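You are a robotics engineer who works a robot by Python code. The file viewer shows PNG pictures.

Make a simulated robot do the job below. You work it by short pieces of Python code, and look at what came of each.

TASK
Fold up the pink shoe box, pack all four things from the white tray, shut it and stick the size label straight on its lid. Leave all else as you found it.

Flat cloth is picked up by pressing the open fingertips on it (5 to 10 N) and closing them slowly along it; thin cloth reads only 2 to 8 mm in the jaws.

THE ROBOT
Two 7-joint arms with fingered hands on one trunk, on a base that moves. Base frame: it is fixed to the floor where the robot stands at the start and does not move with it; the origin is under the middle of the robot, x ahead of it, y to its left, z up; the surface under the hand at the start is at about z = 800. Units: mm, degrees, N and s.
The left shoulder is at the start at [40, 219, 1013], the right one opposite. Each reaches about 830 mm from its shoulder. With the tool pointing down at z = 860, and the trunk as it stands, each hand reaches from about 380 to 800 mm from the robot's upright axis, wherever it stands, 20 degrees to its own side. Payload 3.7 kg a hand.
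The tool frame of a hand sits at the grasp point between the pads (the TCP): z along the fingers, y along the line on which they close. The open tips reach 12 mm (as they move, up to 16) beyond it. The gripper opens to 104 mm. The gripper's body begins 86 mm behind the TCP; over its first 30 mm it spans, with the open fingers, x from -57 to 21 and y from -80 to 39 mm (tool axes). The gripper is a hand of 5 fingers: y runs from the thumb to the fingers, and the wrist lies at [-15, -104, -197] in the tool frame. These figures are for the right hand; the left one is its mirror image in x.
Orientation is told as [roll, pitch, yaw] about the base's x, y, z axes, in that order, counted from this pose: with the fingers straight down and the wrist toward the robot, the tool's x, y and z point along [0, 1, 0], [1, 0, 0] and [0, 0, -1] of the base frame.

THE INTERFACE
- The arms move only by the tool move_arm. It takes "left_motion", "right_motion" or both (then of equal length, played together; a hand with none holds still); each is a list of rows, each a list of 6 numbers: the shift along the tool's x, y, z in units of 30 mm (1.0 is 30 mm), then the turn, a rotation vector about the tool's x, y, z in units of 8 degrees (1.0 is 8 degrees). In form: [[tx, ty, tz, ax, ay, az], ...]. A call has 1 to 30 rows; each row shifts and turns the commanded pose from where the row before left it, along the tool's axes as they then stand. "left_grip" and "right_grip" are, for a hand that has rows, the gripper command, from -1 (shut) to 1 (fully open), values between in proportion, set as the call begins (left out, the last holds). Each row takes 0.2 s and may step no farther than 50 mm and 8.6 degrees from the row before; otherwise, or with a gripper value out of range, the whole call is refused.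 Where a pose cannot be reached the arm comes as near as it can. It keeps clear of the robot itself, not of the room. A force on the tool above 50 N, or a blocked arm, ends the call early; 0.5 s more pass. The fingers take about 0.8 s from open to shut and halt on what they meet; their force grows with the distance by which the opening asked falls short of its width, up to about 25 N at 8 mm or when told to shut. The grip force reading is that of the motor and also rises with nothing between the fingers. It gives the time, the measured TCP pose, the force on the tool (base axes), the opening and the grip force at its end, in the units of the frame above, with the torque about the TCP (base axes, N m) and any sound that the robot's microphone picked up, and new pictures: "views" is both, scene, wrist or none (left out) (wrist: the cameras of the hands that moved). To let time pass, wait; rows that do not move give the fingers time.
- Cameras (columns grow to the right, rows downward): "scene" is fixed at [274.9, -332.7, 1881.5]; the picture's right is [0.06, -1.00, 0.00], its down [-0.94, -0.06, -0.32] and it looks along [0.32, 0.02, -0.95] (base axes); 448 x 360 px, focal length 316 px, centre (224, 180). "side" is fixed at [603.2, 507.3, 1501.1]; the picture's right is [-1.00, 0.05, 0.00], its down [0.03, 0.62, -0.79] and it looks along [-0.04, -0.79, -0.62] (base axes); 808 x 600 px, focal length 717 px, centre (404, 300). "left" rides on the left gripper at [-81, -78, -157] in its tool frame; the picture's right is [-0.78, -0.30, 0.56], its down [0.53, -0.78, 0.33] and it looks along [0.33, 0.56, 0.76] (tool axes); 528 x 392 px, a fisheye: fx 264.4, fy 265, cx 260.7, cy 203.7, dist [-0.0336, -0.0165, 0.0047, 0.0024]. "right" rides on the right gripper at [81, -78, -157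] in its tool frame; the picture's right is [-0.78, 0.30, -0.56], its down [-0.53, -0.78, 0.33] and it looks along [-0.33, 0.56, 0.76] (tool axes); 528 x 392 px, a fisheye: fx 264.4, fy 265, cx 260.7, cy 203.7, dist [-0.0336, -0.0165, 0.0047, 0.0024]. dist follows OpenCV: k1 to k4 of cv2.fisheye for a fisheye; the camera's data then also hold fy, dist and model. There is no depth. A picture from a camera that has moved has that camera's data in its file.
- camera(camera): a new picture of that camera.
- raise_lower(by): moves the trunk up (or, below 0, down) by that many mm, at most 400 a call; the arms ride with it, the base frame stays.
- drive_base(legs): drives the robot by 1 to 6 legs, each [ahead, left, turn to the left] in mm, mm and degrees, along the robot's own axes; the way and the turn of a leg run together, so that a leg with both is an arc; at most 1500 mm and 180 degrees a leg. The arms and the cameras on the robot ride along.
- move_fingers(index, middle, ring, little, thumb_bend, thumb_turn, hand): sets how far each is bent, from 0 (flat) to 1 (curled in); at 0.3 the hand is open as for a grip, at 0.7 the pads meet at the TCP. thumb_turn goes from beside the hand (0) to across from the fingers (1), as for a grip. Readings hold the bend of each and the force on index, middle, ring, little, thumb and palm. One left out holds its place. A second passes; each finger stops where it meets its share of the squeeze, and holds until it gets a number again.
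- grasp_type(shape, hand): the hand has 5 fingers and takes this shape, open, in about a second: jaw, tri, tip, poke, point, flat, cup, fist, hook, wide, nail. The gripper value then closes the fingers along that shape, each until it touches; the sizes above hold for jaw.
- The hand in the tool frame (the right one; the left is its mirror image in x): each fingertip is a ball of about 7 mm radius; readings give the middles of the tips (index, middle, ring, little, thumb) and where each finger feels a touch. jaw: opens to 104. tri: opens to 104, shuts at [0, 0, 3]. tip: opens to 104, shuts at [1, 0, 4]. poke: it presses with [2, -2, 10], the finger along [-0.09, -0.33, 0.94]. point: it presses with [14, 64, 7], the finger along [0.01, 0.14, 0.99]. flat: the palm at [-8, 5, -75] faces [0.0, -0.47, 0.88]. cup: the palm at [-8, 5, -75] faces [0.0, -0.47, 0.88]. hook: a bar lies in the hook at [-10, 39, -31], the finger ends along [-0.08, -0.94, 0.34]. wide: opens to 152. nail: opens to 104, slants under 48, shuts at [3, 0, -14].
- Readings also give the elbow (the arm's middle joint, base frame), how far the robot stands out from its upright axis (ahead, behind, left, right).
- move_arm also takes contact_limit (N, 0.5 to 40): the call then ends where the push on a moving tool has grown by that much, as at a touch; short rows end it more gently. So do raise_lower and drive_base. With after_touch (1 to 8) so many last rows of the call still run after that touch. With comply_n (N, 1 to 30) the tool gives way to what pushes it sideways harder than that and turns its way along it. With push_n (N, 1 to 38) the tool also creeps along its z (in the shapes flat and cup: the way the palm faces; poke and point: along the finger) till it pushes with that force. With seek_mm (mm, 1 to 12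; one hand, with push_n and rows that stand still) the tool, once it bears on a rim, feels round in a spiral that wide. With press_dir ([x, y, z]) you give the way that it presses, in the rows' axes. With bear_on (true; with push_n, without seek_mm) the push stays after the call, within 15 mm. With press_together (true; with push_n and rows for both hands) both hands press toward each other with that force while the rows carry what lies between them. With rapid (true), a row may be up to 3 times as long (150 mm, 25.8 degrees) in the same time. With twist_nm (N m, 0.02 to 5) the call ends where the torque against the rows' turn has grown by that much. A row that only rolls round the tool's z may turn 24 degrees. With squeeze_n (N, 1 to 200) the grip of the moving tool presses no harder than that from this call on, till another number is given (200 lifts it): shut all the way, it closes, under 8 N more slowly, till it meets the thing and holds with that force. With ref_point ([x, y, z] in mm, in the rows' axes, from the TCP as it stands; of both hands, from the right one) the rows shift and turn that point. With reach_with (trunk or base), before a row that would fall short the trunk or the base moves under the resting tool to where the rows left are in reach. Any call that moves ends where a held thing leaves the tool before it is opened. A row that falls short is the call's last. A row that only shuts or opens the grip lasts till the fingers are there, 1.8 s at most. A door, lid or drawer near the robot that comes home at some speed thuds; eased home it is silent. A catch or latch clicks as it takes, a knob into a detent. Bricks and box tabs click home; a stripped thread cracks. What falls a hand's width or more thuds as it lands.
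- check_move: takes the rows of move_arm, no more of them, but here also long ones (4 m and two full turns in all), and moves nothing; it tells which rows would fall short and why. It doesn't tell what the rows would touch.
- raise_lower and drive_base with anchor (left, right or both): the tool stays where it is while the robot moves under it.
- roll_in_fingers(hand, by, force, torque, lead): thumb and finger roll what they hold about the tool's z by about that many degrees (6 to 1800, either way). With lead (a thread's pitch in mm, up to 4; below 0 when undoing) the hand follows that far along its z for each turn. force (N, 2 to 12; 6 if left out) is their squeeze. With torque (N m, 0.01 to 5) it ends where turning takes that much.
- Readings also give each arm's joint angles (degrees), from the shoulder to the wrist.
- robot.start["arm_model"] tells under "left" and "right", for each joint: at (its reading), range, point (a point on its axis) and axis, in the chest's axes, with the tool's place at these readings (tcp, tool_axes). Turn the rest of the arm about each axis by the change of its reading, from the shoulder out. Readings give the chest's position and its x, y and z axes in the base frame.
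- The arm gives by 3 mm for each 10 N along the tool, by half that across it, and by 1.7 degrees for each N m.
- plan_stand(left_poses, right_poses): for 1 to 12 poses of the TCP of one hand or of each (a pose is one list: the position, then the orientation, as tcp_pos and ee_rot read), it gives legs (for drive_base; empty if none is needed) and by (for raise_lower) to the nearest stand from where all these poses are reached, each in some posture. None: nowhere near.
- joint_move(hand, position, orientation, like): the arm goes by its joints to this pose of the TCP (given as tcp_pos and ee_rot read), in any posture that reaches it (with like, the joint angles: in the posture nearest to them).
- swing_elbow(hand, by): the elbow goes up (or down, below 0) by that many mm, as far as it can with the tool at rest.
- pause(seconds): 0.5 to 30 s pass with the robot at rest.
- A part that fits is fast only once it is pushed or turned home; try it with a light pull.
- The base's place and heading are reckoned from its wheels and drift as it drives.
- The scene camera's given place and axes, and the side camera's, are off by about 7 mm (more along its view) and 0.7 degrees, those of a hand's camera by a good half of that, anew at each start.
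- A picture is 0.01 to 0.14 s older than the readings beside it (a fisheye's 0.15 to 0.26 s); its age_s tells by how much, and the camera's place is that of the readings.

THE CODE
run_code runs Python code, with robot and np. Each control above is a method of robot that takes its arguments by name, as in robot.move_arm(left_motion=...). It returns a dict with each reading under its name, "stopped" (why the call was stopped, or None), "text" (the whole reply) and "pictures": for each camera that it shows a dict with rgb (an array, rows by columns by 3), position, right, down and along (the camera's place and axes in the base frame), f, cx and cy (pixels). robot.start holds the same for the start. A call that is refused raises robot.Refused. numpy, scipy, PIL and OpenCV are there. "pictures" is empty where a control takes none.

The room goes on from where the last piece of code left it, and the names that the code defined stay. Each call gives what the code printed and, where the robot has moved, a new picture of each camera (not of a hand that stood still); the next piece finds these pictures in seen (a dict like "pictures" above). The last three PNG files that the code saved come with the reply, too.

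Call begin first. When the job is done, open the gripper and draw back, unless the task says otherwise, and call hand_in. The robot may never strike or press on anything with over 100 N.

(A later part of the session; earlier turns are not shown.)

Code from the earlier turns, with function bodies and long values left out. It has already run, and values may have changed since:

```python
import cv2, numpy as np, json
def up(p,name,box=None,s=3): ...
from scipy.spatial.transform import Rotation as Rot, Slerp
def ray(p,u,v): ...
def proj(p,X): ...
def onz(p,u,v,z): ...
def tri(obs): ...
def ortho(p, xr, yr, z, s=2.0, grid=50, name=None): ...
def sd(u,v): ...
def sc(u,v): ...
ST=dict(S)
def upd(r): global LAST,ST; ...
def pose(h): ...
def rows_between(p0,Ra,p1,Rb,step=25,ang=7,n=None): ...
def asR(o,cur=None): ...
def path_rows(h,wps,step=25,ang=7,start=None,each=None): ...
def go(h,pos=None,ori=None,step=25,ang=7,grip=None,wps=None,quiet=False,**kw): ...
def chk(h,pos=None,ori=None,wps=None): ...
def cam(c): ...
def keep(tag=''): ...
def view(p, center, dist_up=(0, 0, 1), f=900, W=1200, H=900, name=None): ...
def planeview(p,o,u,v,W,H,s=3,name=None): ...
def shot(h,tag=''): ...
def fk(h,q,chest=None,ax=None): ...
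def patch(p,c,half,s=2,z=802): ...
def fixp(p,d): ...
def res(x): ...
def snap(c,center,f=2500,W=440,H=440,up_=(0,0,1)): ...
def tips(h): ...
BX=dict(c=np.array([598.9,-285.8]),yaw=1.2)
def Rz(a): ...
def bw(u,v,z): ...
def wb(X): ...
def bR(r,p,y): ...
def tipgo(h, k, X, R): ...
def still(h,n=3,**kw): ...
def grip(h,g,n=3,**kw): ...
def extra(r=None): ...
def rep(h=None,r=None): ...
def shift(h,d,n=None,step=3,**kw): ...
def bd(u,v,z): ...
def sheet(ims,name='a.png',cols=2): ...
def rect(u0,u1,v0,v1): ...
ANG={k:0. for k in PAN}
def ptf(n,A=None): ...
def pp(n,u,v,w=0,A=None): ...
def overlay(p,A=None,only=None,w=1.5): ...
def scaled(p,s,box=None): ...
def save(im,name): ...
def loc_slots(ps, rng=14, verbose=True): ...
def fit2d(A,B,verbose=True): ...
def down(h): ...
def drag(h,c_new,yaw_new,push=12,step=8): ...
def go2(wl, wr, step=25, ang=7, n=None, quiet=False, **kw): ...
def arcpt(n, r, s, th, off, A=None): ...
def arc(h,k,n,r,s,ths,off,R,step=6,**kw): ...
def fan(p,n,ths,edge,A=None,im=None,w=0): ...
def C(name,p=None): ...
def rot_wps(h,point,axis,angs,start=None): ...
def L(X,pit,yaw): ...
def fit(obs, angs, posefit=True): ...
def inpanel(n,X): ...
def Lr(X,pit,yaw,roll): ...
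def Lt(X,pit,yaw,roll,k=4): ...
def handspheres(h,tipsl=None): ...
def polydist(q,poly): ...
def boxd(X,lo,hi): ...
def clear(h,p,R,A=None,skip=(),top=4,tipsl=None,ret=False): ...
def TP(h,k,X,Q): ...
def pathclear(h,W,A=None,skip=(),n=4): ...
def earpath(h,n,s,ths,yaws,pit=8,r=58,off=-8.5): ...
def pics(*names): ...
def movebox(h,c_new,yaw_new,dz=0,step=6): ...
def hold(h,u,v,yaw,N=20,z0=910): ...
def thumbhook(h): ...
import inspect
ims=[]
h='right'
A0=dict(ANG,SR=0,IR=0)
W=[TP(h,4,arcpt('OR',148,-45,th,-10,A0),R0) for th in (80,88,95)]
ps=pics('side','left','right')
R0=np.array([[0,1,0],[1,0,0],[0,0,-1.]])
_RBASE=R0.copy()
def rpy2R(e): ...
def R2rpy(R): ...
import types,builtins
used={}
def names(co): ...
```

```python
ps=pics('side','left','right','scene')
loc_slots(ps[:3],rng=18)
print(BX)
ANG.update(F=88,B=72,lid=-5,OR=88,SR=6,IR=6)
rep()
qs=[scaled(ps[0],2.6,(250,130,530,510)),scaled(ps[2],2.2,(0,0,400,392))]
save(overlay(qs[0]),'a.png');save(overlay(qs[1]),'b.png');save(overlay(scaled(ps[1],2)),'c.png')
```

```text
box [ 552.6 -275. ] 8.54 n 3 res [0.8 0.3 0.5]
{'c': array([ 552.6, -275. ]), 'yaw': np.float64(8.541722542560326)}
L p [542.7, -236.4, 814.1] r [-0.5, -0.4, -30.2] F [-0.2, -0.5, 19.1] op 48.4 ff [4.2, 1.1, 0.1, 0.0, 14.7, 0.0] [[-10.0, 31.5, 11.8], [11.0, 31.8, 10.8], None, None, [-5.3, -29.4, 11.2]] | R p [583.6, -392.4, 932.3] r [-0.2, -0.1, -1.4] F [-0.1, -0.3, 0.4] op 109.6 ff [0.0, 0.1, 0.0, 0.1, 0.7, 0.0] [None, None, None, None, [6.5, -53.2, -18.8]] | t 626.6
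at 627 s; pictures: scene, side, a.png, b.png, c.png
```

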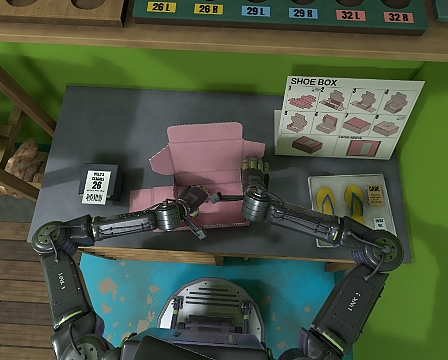

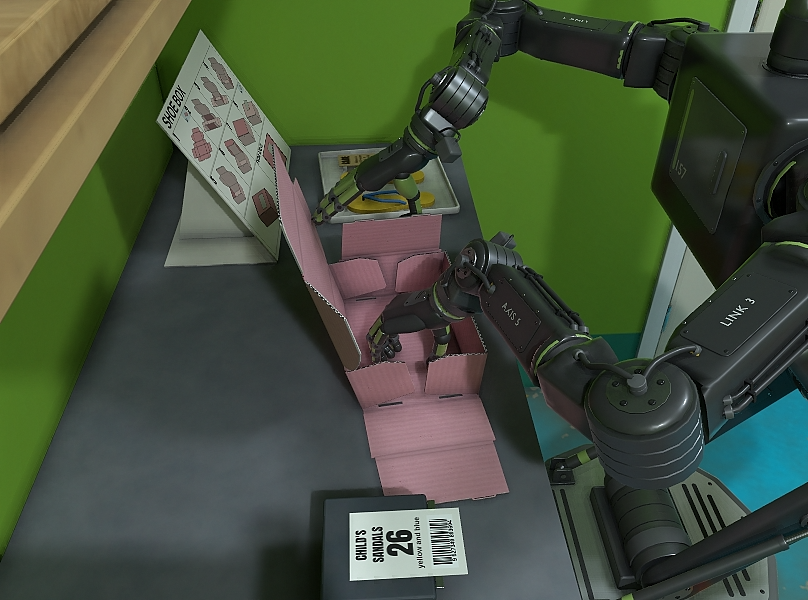

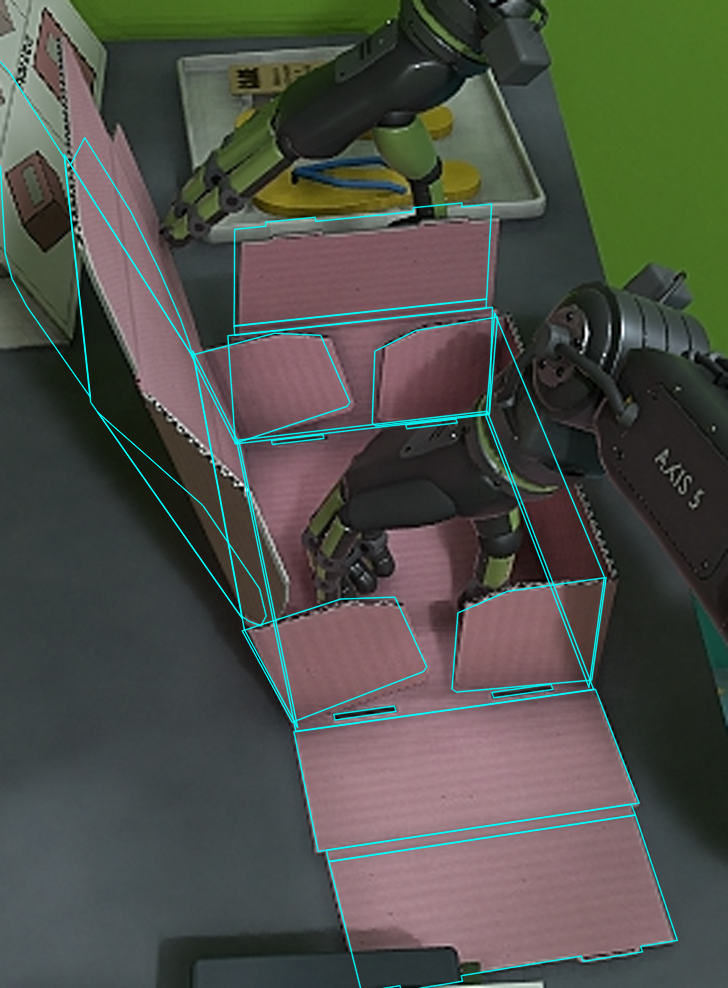

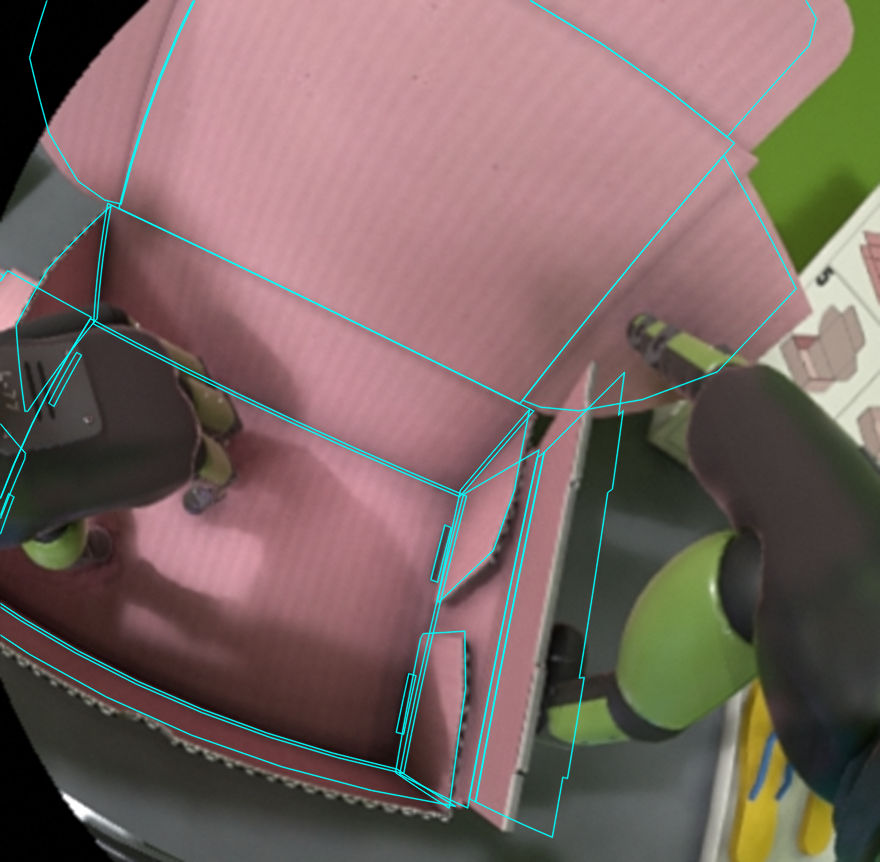

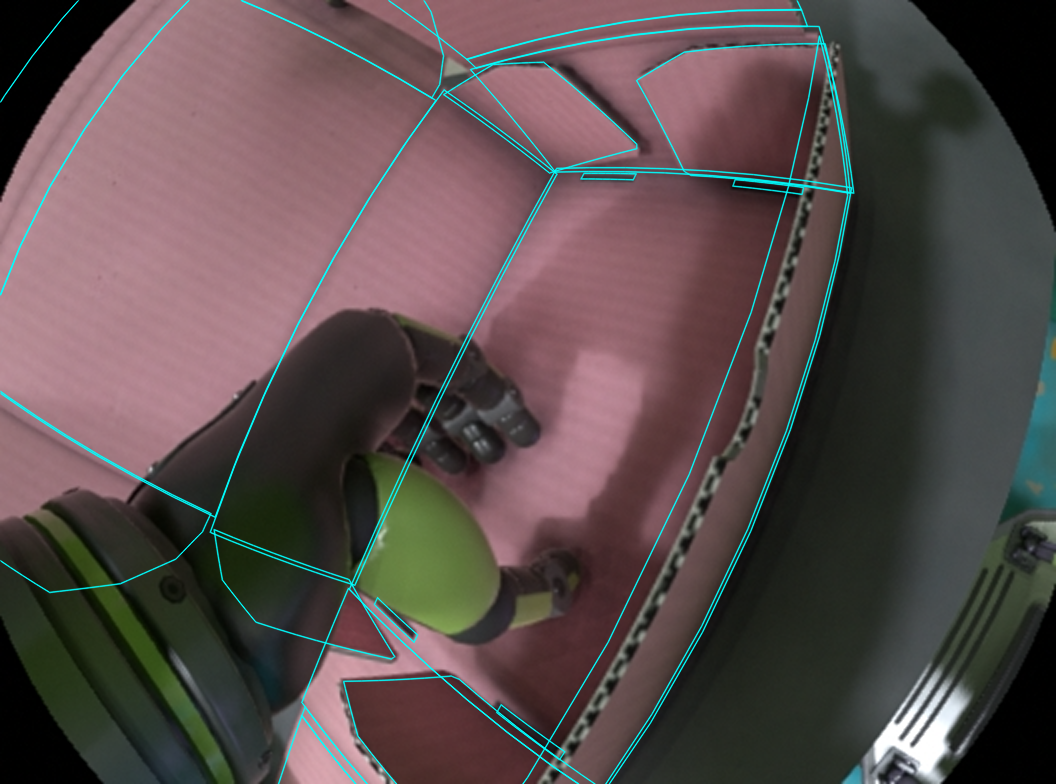

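```python
h='right'
ANG.update(F=85,B=75,lid=-1,OR=90,SR=3,IR=3)
pc,Rc=pose(h);print(wb(tips(h)))
Af=dict(ANG,SR=0,IR=0)
W=[TP(h,4,arcpt('OR',152,-52,th,-11,Af),Rc) for th in (85,75,65,55,45)]
W.append((W[-1][0]+bd(0,-25,0),Rc));W.append((W[-1][0]+bd(0,0,70),Rc))
for w,th in zip(W,(85,75,65,55,50,50,50)): print(w[0].round(),clear(h,*w,A=dict(Af,OR=th),top=5))
chk(h,wps=W)
```

```text
[[ 107.9 -126.   954.2]
 [ 109.4 -148.9  945.4]
 [  99.7 -167.7  950.8]
 [  76.5 -184.6  965. ]
 [ -16.3 -116.1  947.2]]
[ 553. -428.  937.] th/IR:-2 f0/IR:11 f1/IR:29 f1/WR:36 palm/IR:38
[ 557. -454.  931.] th/IR:-4 f0/IR:9 f1/IR:26 palm/IR:36 f0/WR:38
[ 560. -478.  920.] th/IR:-5 f0/IR:7 f1/IR:23 palm/IR:35 f2/IR:41
[ 564. -500.  905.] th/IR:-7 f0/IR:4 f1/IR:20 palm/IR:33 f2/IR:38
[ 566. -518.  886.] th/IR:-2 f0/IR:9 palm/IR:25 f1/IR:26 f2/IR:43
[ 570. -543.  886.] th/IR:22 f0/IR:33 palm/IR:38 f1/IR:50 f2/IR:68
[ 570. -543.  956.] th/IR:47 f0/IR:61 f1/IR:73 f2/IR:90 f0/WR:98
every row is in reach
right fingertips at the last pose, as now bent (base frame): [[664.0, -533.0, 976.0], [668.0, -556.0, 968.0], [662.0, -575.0, 974.0], [642.0, -596.0, 989.0], [540.0, -541.0, 970.0]]
at 627 s; pictures: scene, side
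```

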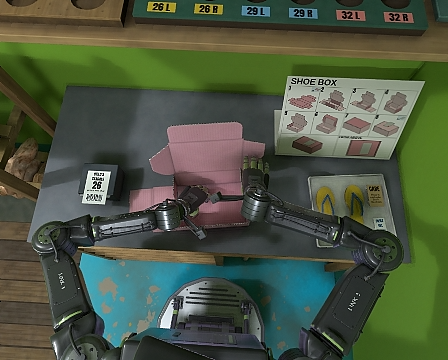

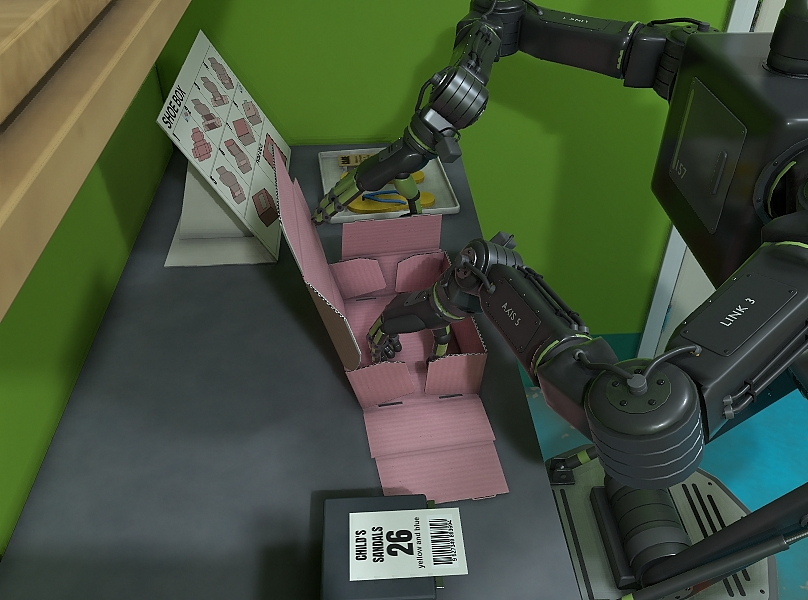

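```python
for w in W:
    r=go(h,wps=[w],step=8)
    if r['stopped']: break
upd(robot.grasp_type(shape='point',hand=h));print(ST['right_fingertips'],ST['right_bend'])
upd(robot.move_fingers(index=0,hand=h));upd(robot.pause(seconds=3));print(ST['right_fingertips'],ST['right_bend'])
ps=pics('side','left','right')
loc_slots(ps,rng=12)
ANG.update(OR=52,SR=0,IR=0)
save(overlay(scaled(ps[0],2.6,(250,130,530,510))),'a.png');save(overlay(scaled(ps[2],2)),'b.png')
```

```text
R p [551.7, -426.4, 937.8] r [-0.2, -0.1, -1.5] F [-0.3, -1.0, 0.3] op 109.8 ff [0.0, 0.0, 0.0, 0.0, 0.2, 0.0]  | t 628.4  
R p [555.4, -453.9, 927.9] r [-0.2, -0.1, -1.4] F [-1.0, -0.4, 0.1] op 109.8 ff [0.0, 0.0, 0.0, 0.1, 0.1, 0.0]  | t 629.5  
R p [562.9, -477.5, 920.8] r [-0.3, 0.0, -1.4] F [-0.3, -0.4, 0.7] op 109.5 ff [0.0, 0.0, 0.0, 0.0, 0.1, 0.0]  | t 630.7  
R p [561.9, -499.8, 903.9] r [-0.3, 0.0, -1.4] F [0.4, -0.4, -0.9] op 109.5 ff [0.1, 0.0, 0.0, 0.1, 0.1, 0.0]  | t 631.9  
R p [566.5, -519.1, 886.8] r [-0.3, 0.0, -1.4] F [-0.4, -0.3, -0.1] op 109.5 ff [0.0, 0.0, 0.0, 0.0, 0.1, 0.0]  | t 633.0  
R p [570.3, -544.0, 886.0] r [-0.2, -0.6, -1.5] F [0.2, -0.9, 1.0] op 109.5 ff [0.0, 0.0, 0.0, 0.0, 0.1, 0.0]  | t 634.2  
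R p [571.9, -542.0, 956.8] r [-0.1, -0.1, -1.5] F [-0.9, -0.1, -0.5] op 109.5 ff [0.1, 0.0, 0.0, 0.0, 0.0, 0.0]  | t 636.4  
[[14.5, 67.5, -2.3], [-9.8, -7.4, -52.6], [-24.7, -10.6, -59.5], [-36.8, -11.1, -59.7], [19.0, 32.6, -26.8]] [0.25, 0.96, 0.98, 0.95, 0.97, 0.58]
[[12.9, 95.4, -23.4], [-10.3, -7.8, -58.2], [-25.3, -10.4, -63.2], [-36.7, -10.1, -67.5], [17.9, 30.0, -26.1]] [0.0, 1.0, 1.0, 1.0, 0.99, 0.87]
box [ 552.5 -274.7] 8.58 n 3 res [0.9 0.3 1.2]
at 643 s; pictures: scene, right, side, a.png, b.png
```

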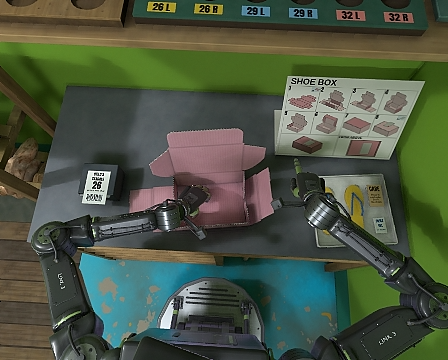

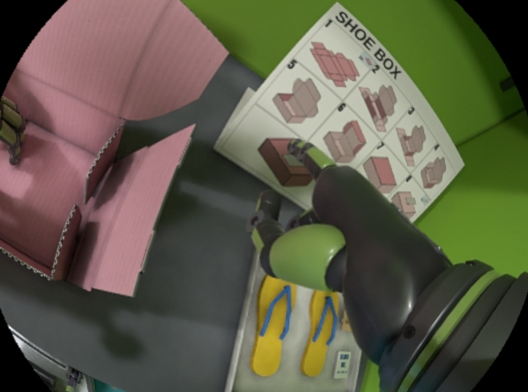

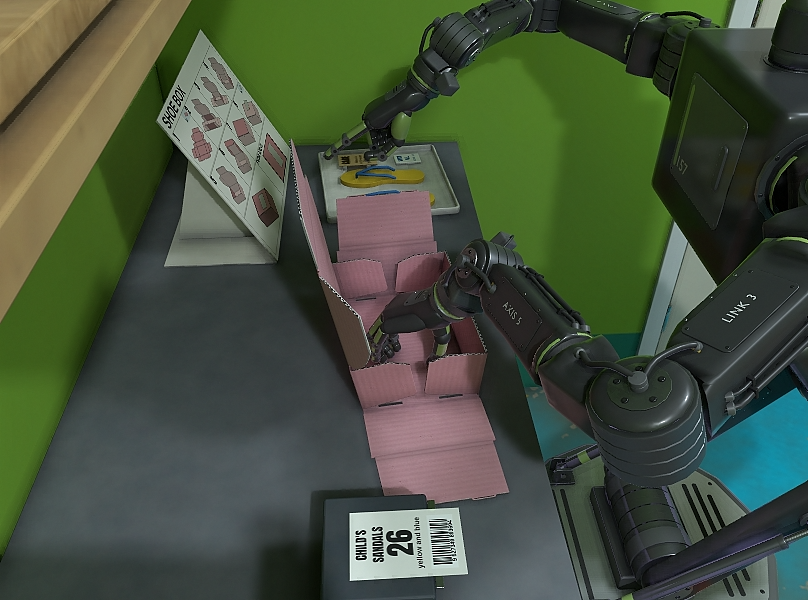

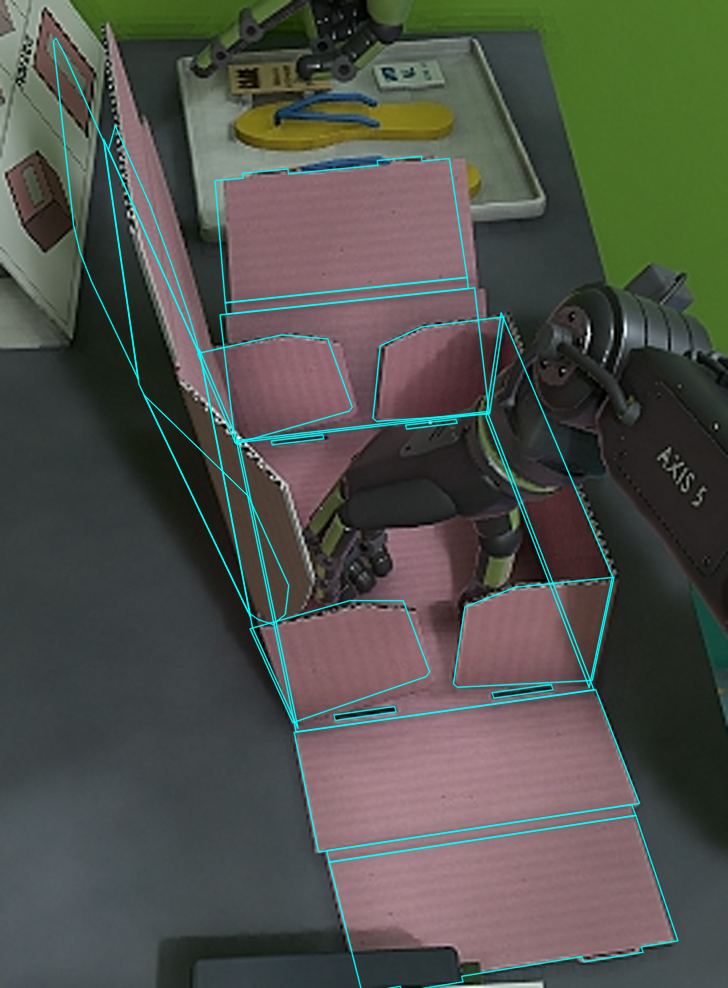

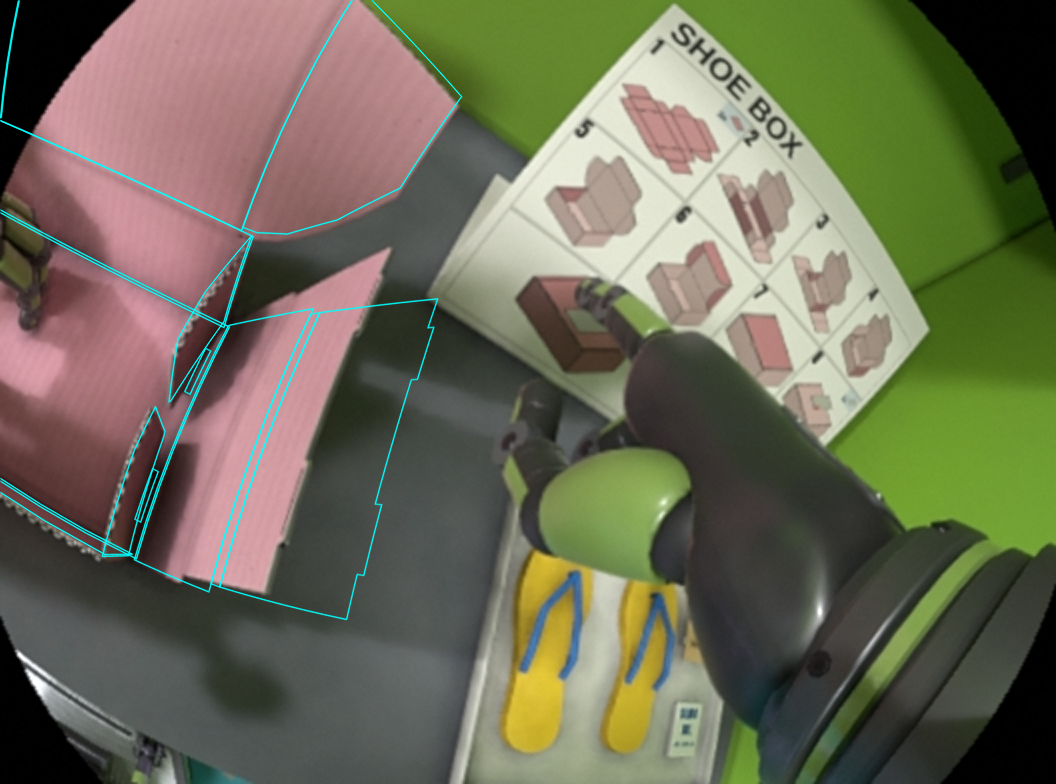

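```python
qs=scaled(ps[0],2.6,(250,130,530,510));qr=scaled(ps[2],2)
fit([(qr,'IR',(76,-284),(389,247),0),(qr,'IR',(-73.5,-284),(268,594),0),(qr,'OR',(80,-202),(296,293),0),(qs,'IR',(73.5,-284),(225,179),0),(qs,'IR',(-73.5,-284),(465,157),0),(qs,'OR',(-80,-202),(485,289),0),
     (qs,'tuck',(382,-88),(106,25),0),(qr,'WR',(279,-180.5),(457,106),0),(qr,'WR',(223,-180.5),(399,192),0),(qs,'BeL',(85,194.5),(430,683),0),(qs,'WL',(279,180.5),(287,485),0),(qs,'F',(-157,119.5),(616,578),0)],['OR','IR','B','lid','F','WL'],posefit=False)
h='right'
for yw in (70,80,90):
    Q=bR(0,0,yw)
    W=[TP(h,0,pp('WR',270,-230,-35)+[0,0,40],Q),TP(h,0,pp('WR',270,-150,-35),Q),TP(h,0,pp('WR',270,-150,-9,dict(ANG,B=90)),Q)]
    print(yw,[clear(h,*w,A=dict(ANG,B=b)) for w,b in zip(W,(78,78,90))]);chk(h,wps=W)
```

```text
box [ 552.5 -274.7] 8.58 {'OR': 63.7, 'IR': 4.6, 'B': 78.8, 'lid': 1.1, 'F': 84.6, 'WL': 29.1} res [3.9 1.1 0.7 3.6 2.6 3.8 0.8 0.4 3.1 2.2 2.4 1.2]
70 ['f0/WR:54 th/WR:103 f0/IR:105 f3/card:109', 'f0/WR:15 th/WR:20 f1/WR:38 f0/lid:41', 'f0/WR:-2 th/WR:25 f1/WR:29 f0/lid:31']
right hand would fall short: row 3 (row 3: the arm is stretched; short by 11.0 mm and 5.0 degrees; another posture of the arm reaches the last pose; with reach_with the robot looks for a place from which the rows are in reach)
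right fingertips at the last pose, as now bent (base frame): [[660.0, -410.0, 994.0], [662.0, -516.0, 1028.0], [676.0, -522.0, 1032.0], [688.0, -524.0, 1036.0], [641.0, -473.0, 997.0]]
80 ['f0/WR:54 f3/card:96 f2/card:102 palm/card:104', 'f0/WR:18 th/WR:27 f0/lid:41 f1/WR:45', 'f0/WR:-0 th/WR:24 f0/lid:31 f1/WR:32']
right hand would fall short: row 3, 4 (row 3: the arm is stretched; short by 28.0 mm and 13.0 degrees; another posture of the arm reaches the last pose; with reach_with the robot looks for a place from which the rows are in reach)
right fingertips at the last pose, as now bent (base frame): [[660.0, -410.0, 994.0], [680.0, -514.0, 1027.0], [695.0, -517.0, 1032.0], [707.0, -517.0, 1036.0], [653.0, -475.0, 997.0]]
90 ['f0/WR:54 f3/card:85 f2/card:89 palm/card:93', 'f0/WR:22 th/WR:35 f0/lid:41 f1/WR:52', 'f0/WR:-0 th/WR:26 f0/lid:31 f1/WR:36']
right hand would fall short: row 4, 5, 6 (row 4: the arm is stretched; short by 45.0 mm and 23.0 degrees; another posture of the arm reaches the last pose; with reach_with the robot looks for a place from which the rows are in reach)
right fingertips at the last pose, as now bent (base frame): [[660.0, -410.0, 994.0], [697.0, -509.0, 1027.0], [713.0, -509.0, 1032.0], [725.0, -507.0, 1036.0], [664.0, -475.0, 997.0]]
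at 643 s; pictures: scene, side
```

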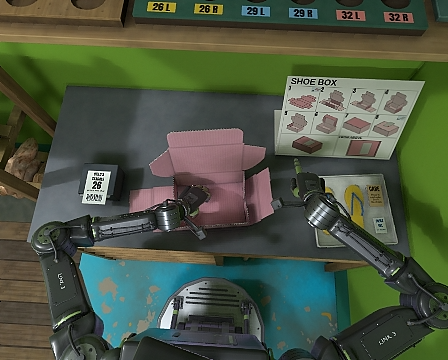

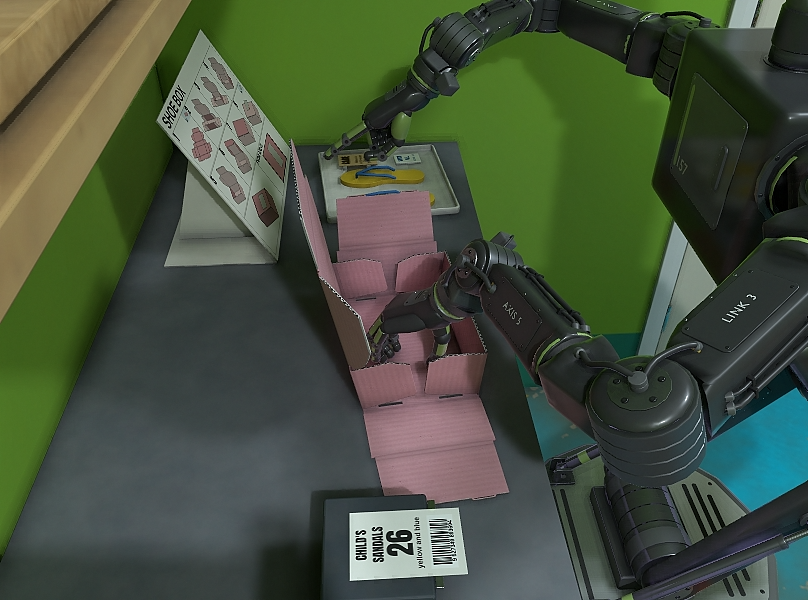

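```python
print(clear('left',*pose('left'),A=dict(ANG,B=92,F=90),skip=('base',),top=6))
h='right';Q=bR(0,0,64)
W=[TP(h,0,pp('WR',270,-230,-24)+[0,0,40],Q),TP(h,0,pp('WR',270,-160,-24),Q)]
W2=[TP(h,0,pp('WR',270,-160,-9,dict(ANG,B=b)),Q) for b in (80,86,92)]
pathclear(h,W,n=3);r=chk(h,wps=W+W2)
if 'every row' in r['text']:
    go(h,wps=W,step=15)
    for w in W2:
        r=go(h,wps=[w],step=5)
        if r['stopped']: break
    ps=pics('side','left','right')
    A1=dict(ANG,B=89)
    save(overlay(scaled(ps[0],2.6,(250,130,530,510)),A1),'a.png');save(overlay(scaled(ps[1],2),A1),'b.png')
```

```text
f1/table:3 f0/table:4 th/table:4 f2/table:7 f2/B:13 f3/B:14
   f0/WR:59 th/IR:75 f0/IR:76
   f0/WR:47 f0/IR:86 th/WR:90
   f0/WR:52 f0/IR:99 th/WR:101
--
   f0/WR:28 th/WR:76 f0/IR:83
   f0/WR:13 th/WR:51 f1/WR:63
   f0/WR:8 th/WR:28 f1/WR:39
--
every row is in reach
right fingertips at the last pose, as now bent (base frame): [[655.0, -422.0, 994.0], [646.0, -526.0, 1028.0], [659.0, -534.0, 1033.0], [671.0, -537.0, 1037.0], [630.0, -482.0, 997.0]]
R p [694.7, -507.4, 962.2] r [0.2, 0.1, 72.7] F [-0.1, -0.3, 0.0] op 50.5 ff [0.0, 0.0, 0.0, 0.0, 0.1, 0.0]  | t 646.6  
R p [678.4, -510.2, 964.8] r [0.2, 0.0, 72.6] F [0.2, -0.6, -0.7] op 50.6 ff [0.1, 0.0, 0.1, 0.1, 0.1, 0.1]  | t 647.8  
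R p [657.7, -512.0, 967.4] r [-0.2, -0.1, 72.7] F [1.0, -0.6, -1.3] op 50.6 ff [0.1, 0.0, 0.1, 0.1, 0.0, 0.1]  | t 649.2  
R p [637.6, -516.3, 969.8] r [-0.2, -0.1, 72.7] F [-0.6, -0.2, 0.3] op 52.1 ff [0.0, 0.0, 0.0, 0.0, 0.0, 0.0]  | t 650.5
at 651 s; pictures: scene, right, side, a.png, b.png
```

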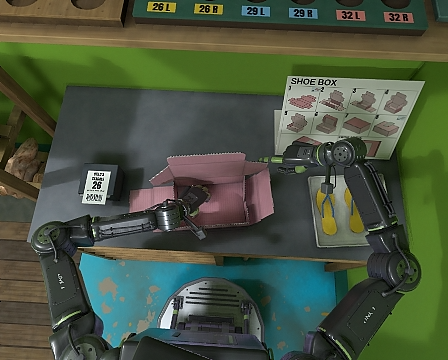

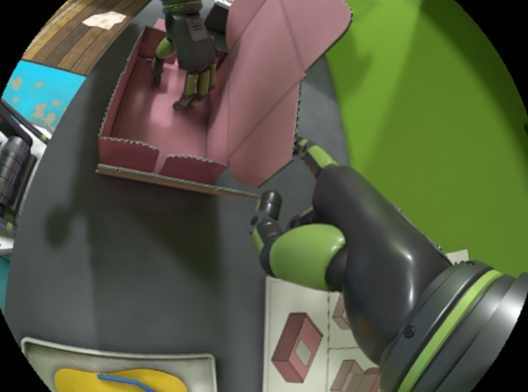

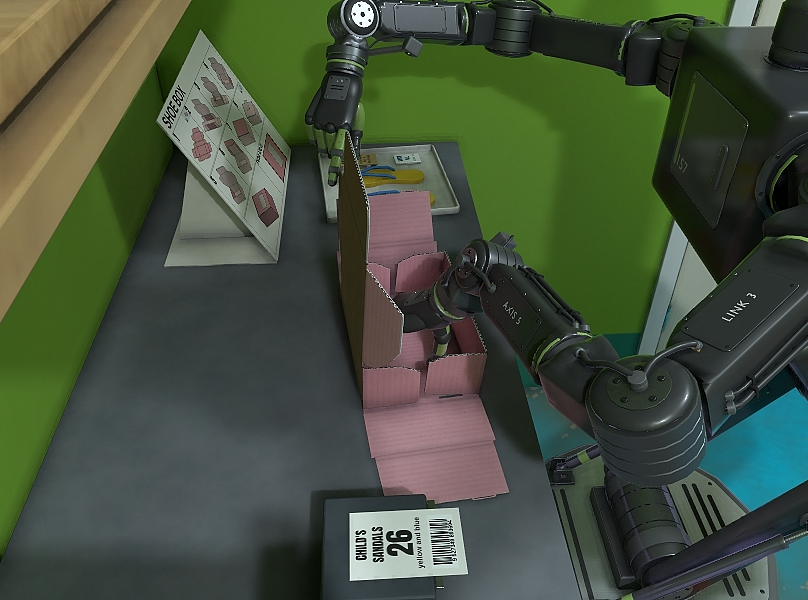

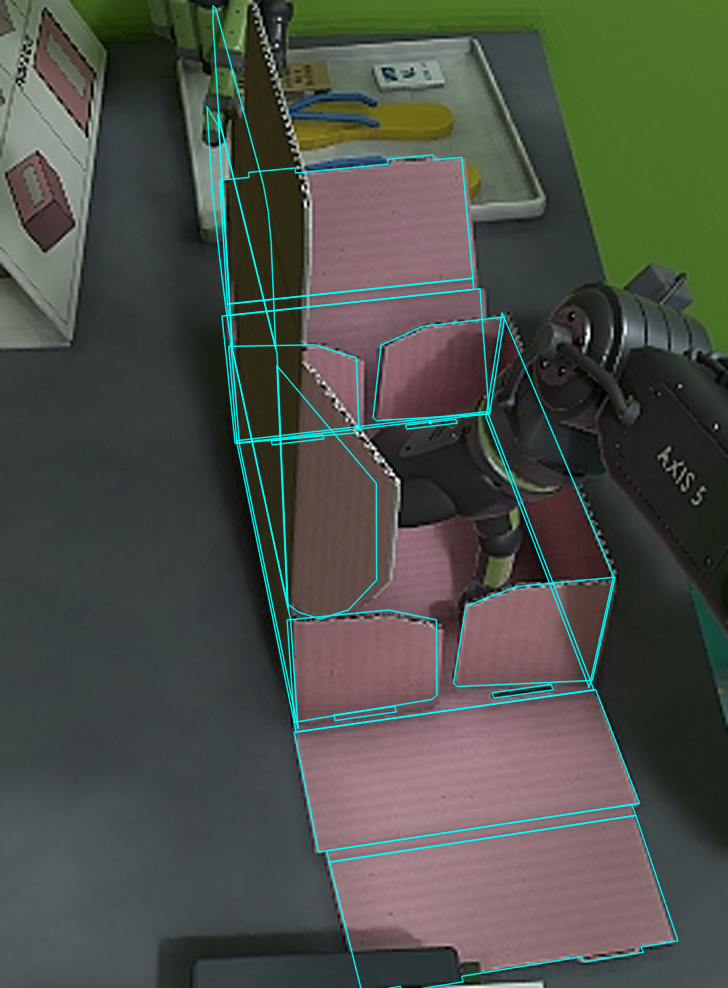

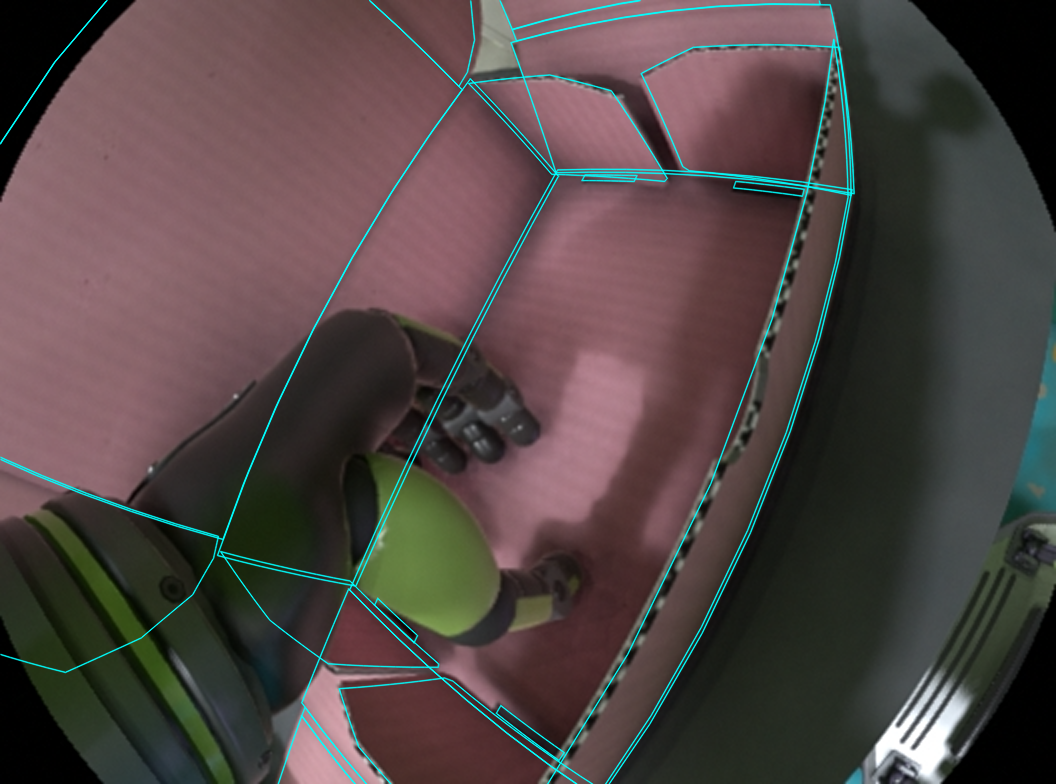

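```python
h='right';Q=bR(0,0,64)
ANG['B']=89
W=[TP(h,0,pp('WR',270,-165,-25),Q),TP(h,0,pp('WR',275,-225,-25)+[0,0,20],Q)]
go(h,wps=W,step=8)
go(h,bw(-40,-270,1010),bR(0,0,45),step=20)
ps=pics('side','left','right')
loc_slots(ps,rng=8)
qs=scaled(ps[0],2.6,(250,130,530,510));qr=scaled(ps[2],2)
save(overlay(qs),'a.png');save(overlay(qr),'b.png')
```

```text
R p [672.1, -579.3, 994.6] r [0.3, -0.1, 72.6] F [0.0, -0.4, -0.2] op 47.8 ff [0.1, 0.1, 0.0, 0.0, 0.0, 0.0]  | t 654.1  
R p [553.6, -547.0, 1008.4] r [-0.3, 0.0, 53.4] F [0.7, -0.7, -0.3] op 47.5 ff [0.0, 0.0, 0.0, 0.1, 0.0, 0.0]  | t 656.0  
too few [[-42.  116.9]]
at 656 s; pictures: scene, right, side, a.png, b.png
```

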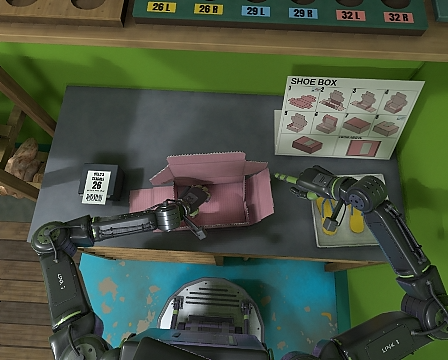

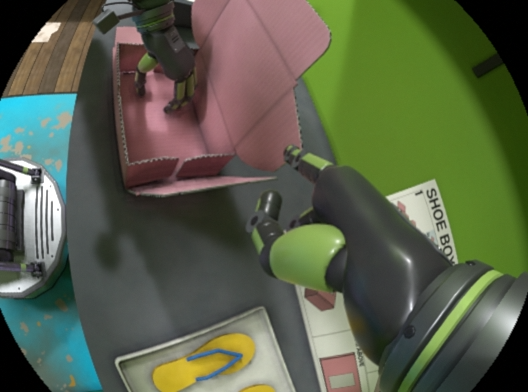

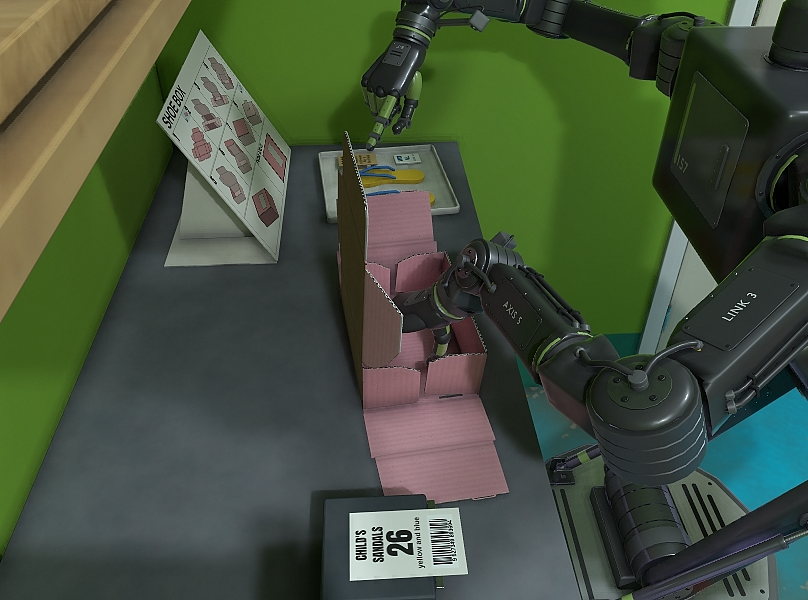

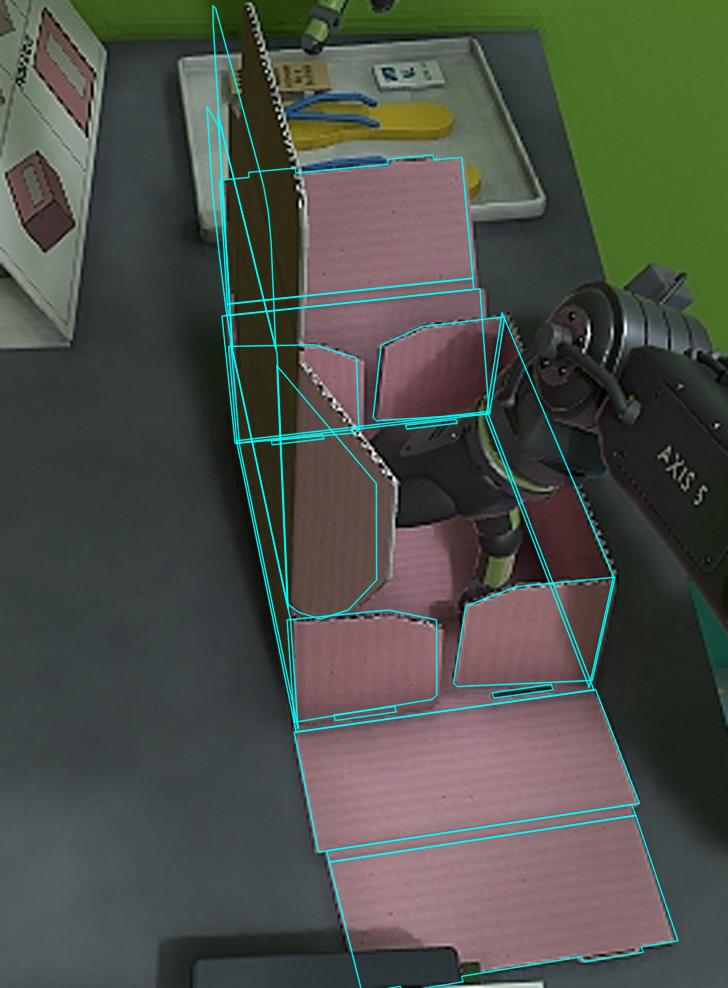

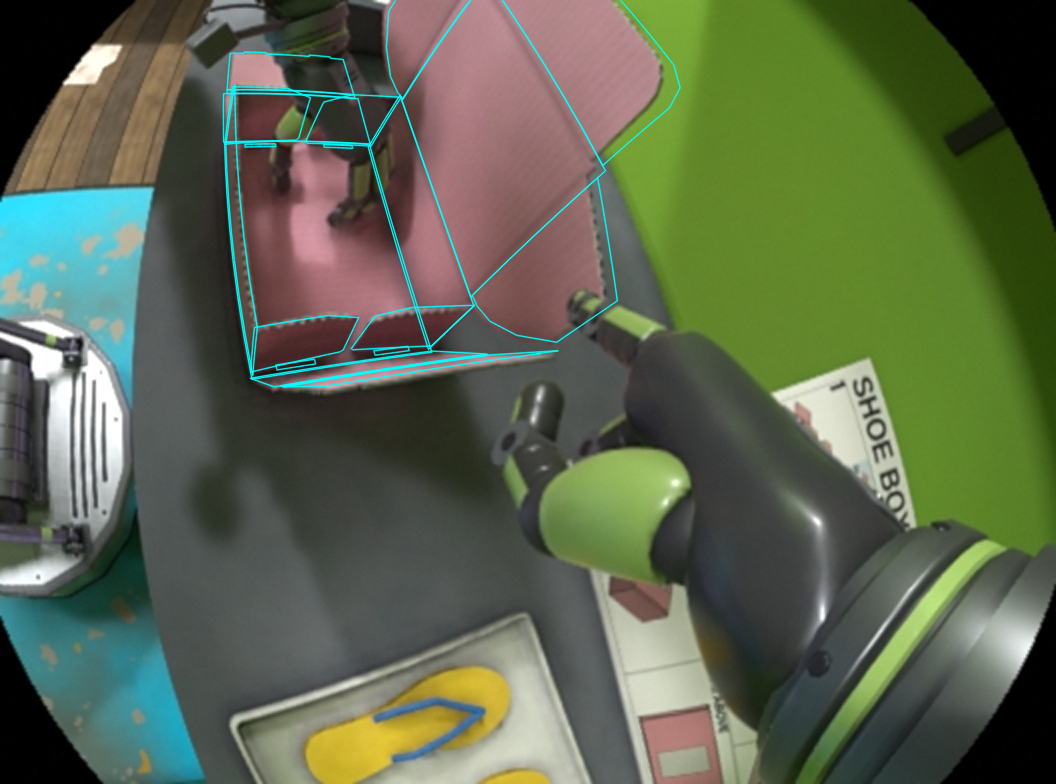

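```python
h='right'
ANG.update(B=90.3,lid=2)
Q=bR(0,0,25)
W=[TP(h,0,pp('lid',290,-90,30),Q)]
W2=[TP(h,0,pp('lid',290,-90,8.5,dict(ANG,B=85.5)),Q)]
pathclear(h,W,n=4);r=chk(h,wps=W+W2)
go(h,wps=W,step=15);go(h,wps=W2,step=4);go(h,wps=W,step=8)
ANG['B']=86
Q=bR(0,8,20)
W3=[TP(h,0,bw(-115,-95,960),Q),TP(h,0,bw(-112,-95,868),Q)]
W4=[TP(h,0,pp('F',-146,-95,-8.5,dict(ANG,F=89.5)),Q)]
pathclear(h,W3+W4,n=2);r=chk(h,wps=W3+W4)
print([fk(h,ST['right_joint angles'])[2][k].round() for k in (3,5)])
```

```text
f0/WR:43 f0/lid:66 f0/IR:67
   f0/WR:33 f0/lid:43 f0/tuck:46
   f0/WR:27 f0/lid:27 f0/tuck:31
   f0/lid:21 f0/tuck:27 f0/WR:28
--
every row is in reach
right fingertips at the last pose, as now bent (base frame): [[649.0, -351.0, 1011.0], [579.0, -424.0, 1050.0], [584.0, -438.0, 1055.0], [591.0, -448.0, 1059.0], [595.0, -380.0, 1019.0]]
R p [538.9, -417.5, 989.7] r [0.2, 0.1, 33.5] F [-0.3, 0.0, -0.4] op 47.3 ff [0.0, 0.0, 0.1, 0.0, 0.1, 0.0]  | t 659.5  
R p [578.2, -410.8, 995.3] r [-0.2, 0.4, 33.6] F [-0.2, 0.1, 0.2] op 46.2 ff [0.0, 0.0, 0.0, 0.0, 0.0, 0.1]  | t 662.0  
R p [539.3, -419.0, 991.7] r [-0.2, -0.3, 33.6] F [-0.1, -0.4, 0.0] op 46.3 ff [0.0, 0.1, 0.1, 0.1, 0.0, 0.1]  | t 663.5  
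   f2/IR:60 f1/IR:66 f3/IR:67
   f0/F:77 f0/FeR:82 f0/IR:91
--
   f0/F:35 f0/FeR:43 f0/OR:74
   f0/F:18 f0/FeR:27 f0/OR:54
--
   f0/F:6 f0/FeR:20 f0/OR:49
   f0/F:-6 f0/FeR:14 f1/F:43
--
right hand would fall short: row 2, 3 (row 2: joint 4 at its end (1 is at the shoulder); short by 34.0 mm and 2.0 degrees; another posture of the arm reaches the last pose; with reach_with the robot looks for a place from which the rows are in reach)
right fingertips at the last pose, as now bent (base frame): [[477.0, -382.0, 870.0], [407.0, -444.0, 922.0], [412.0, -458.0, 927.0], [419.0, -469.0, 931.0], [423.0, -403.0, 886.0]]
[array([ 331., -747., 1124.]), array([ 458., -491., 1190.])]
at 664 s; pictures: scene, right, side
```

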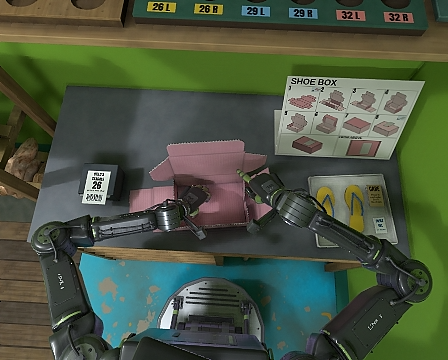

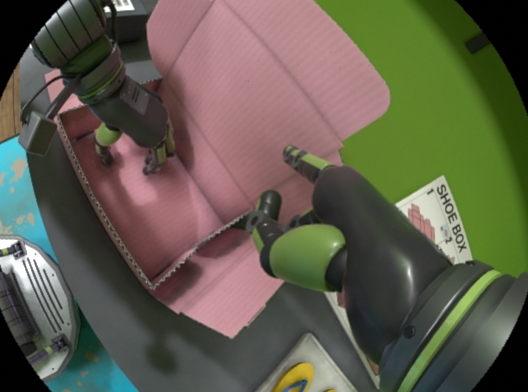

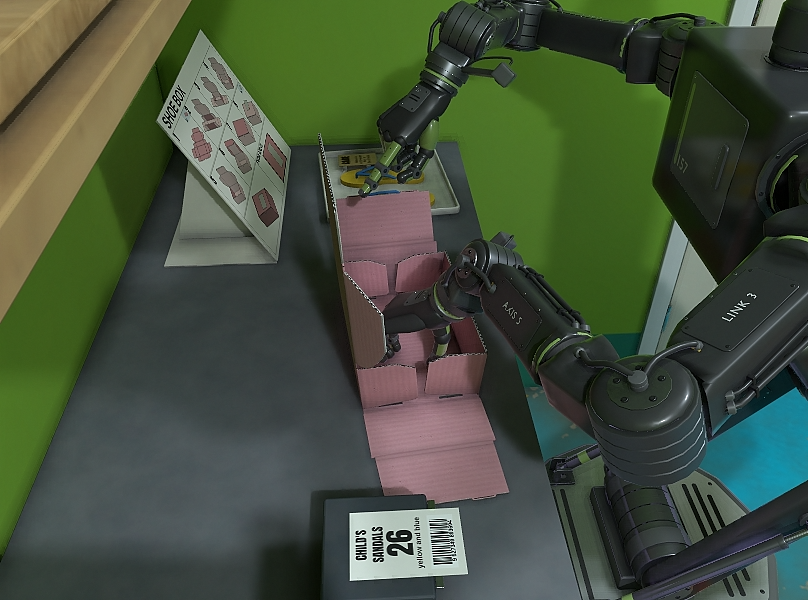

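```python
h='right'
Q=bR(0,12,58)
W3=[TP(h,0,bw(-105,-85,975),Q),TP(h,0,bw(-105,-85,868),Q)]
W4=[TP(h,0,pp('F',-146,-85,-8.5,dict(ANG,F=89.5)),Q)]
pathclear(h,W3+W4,n=2);r=chk(h,wps=W3+W4)
if 'every row' in r['text']:
    go(h,wps=W3,step=15);go(h,wps=W4,step=3);go(h,wps=W3[::-1],step=10)
    ANG['F']=88.5
    go(h,bw(-30,-250,1010),bR(0,0,70),step=20)
    ps=pics('side','left','right')
    qs=scaled(ps[0],2.6,(250,130,530,510));qr=scaled(ps[2],2)
    save(overlay(qs),'a.png');save(overlay(qr),'b.png');save(overlay(scaled(ps[1],2)),'c.png')
```

```text
f2/IR:62 f1/IR:65 f3/IR:72
   f2/IR:64 f3/IR:69 f1/IR:72
--
   f3/IR:26 f2/IR:34 f0/F:37
   f3/IR:10 f0/F:11 palm/IR:11
--
   f0/F:2 f3/IR:3 palm/IR:6
   f0/F:-6 f3/IR:-3 palm/IR:3
--
every row is in reach
right fingertips at the last pose, as now bent (base frame): [[477.0, -372.0, 870.0], [461.0, -461.0, 928.0], [474.0, -469.0, 934.0], [485.0, -473.0, 938.0], [447.0, -422.0, 890.0]]
R p [432.4, -465.2, 869.6] r [0.1, 12.0, 66.5] F [0.0, -0.3, 0.1] op 46.3 ff [0.1, 0.0, 0.1, 0.0, 0.0, 0.0]  | t 667.1  
R p [449.7, -462.5, 867.7] r [-0.1, 11.9, 66.6] F [-4.7, -0.4, 0.7] op 47.3 ff [0.4, 0.1, 0.1, 3.7, 0.0, 0.0] [[7.2, 100.2, -19.3], None, None, [-51.5, 14.1, -51.1], None] | t 669.0  
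R p [438.4, -464.8, 976.2] r [0.1, 12.0, 66.5] F [0.3, -0.2, -0.5] op 45.9 ff [0.1, 0.0, 0.0, 0.0, 0.0, 0.1]  | t 672.2  
R p [558.9, -527.6, 1011.4] r [0.0, 0.2, 78.8] F [0.0, 0.5, 0.4] op 47.6 ff [0.0, 0.0, 0.0, 0.0, 0.1, 0.1]  | t 674.4
at 675 s; pictures: scene, right, side, a.png, b.png, c.png
```

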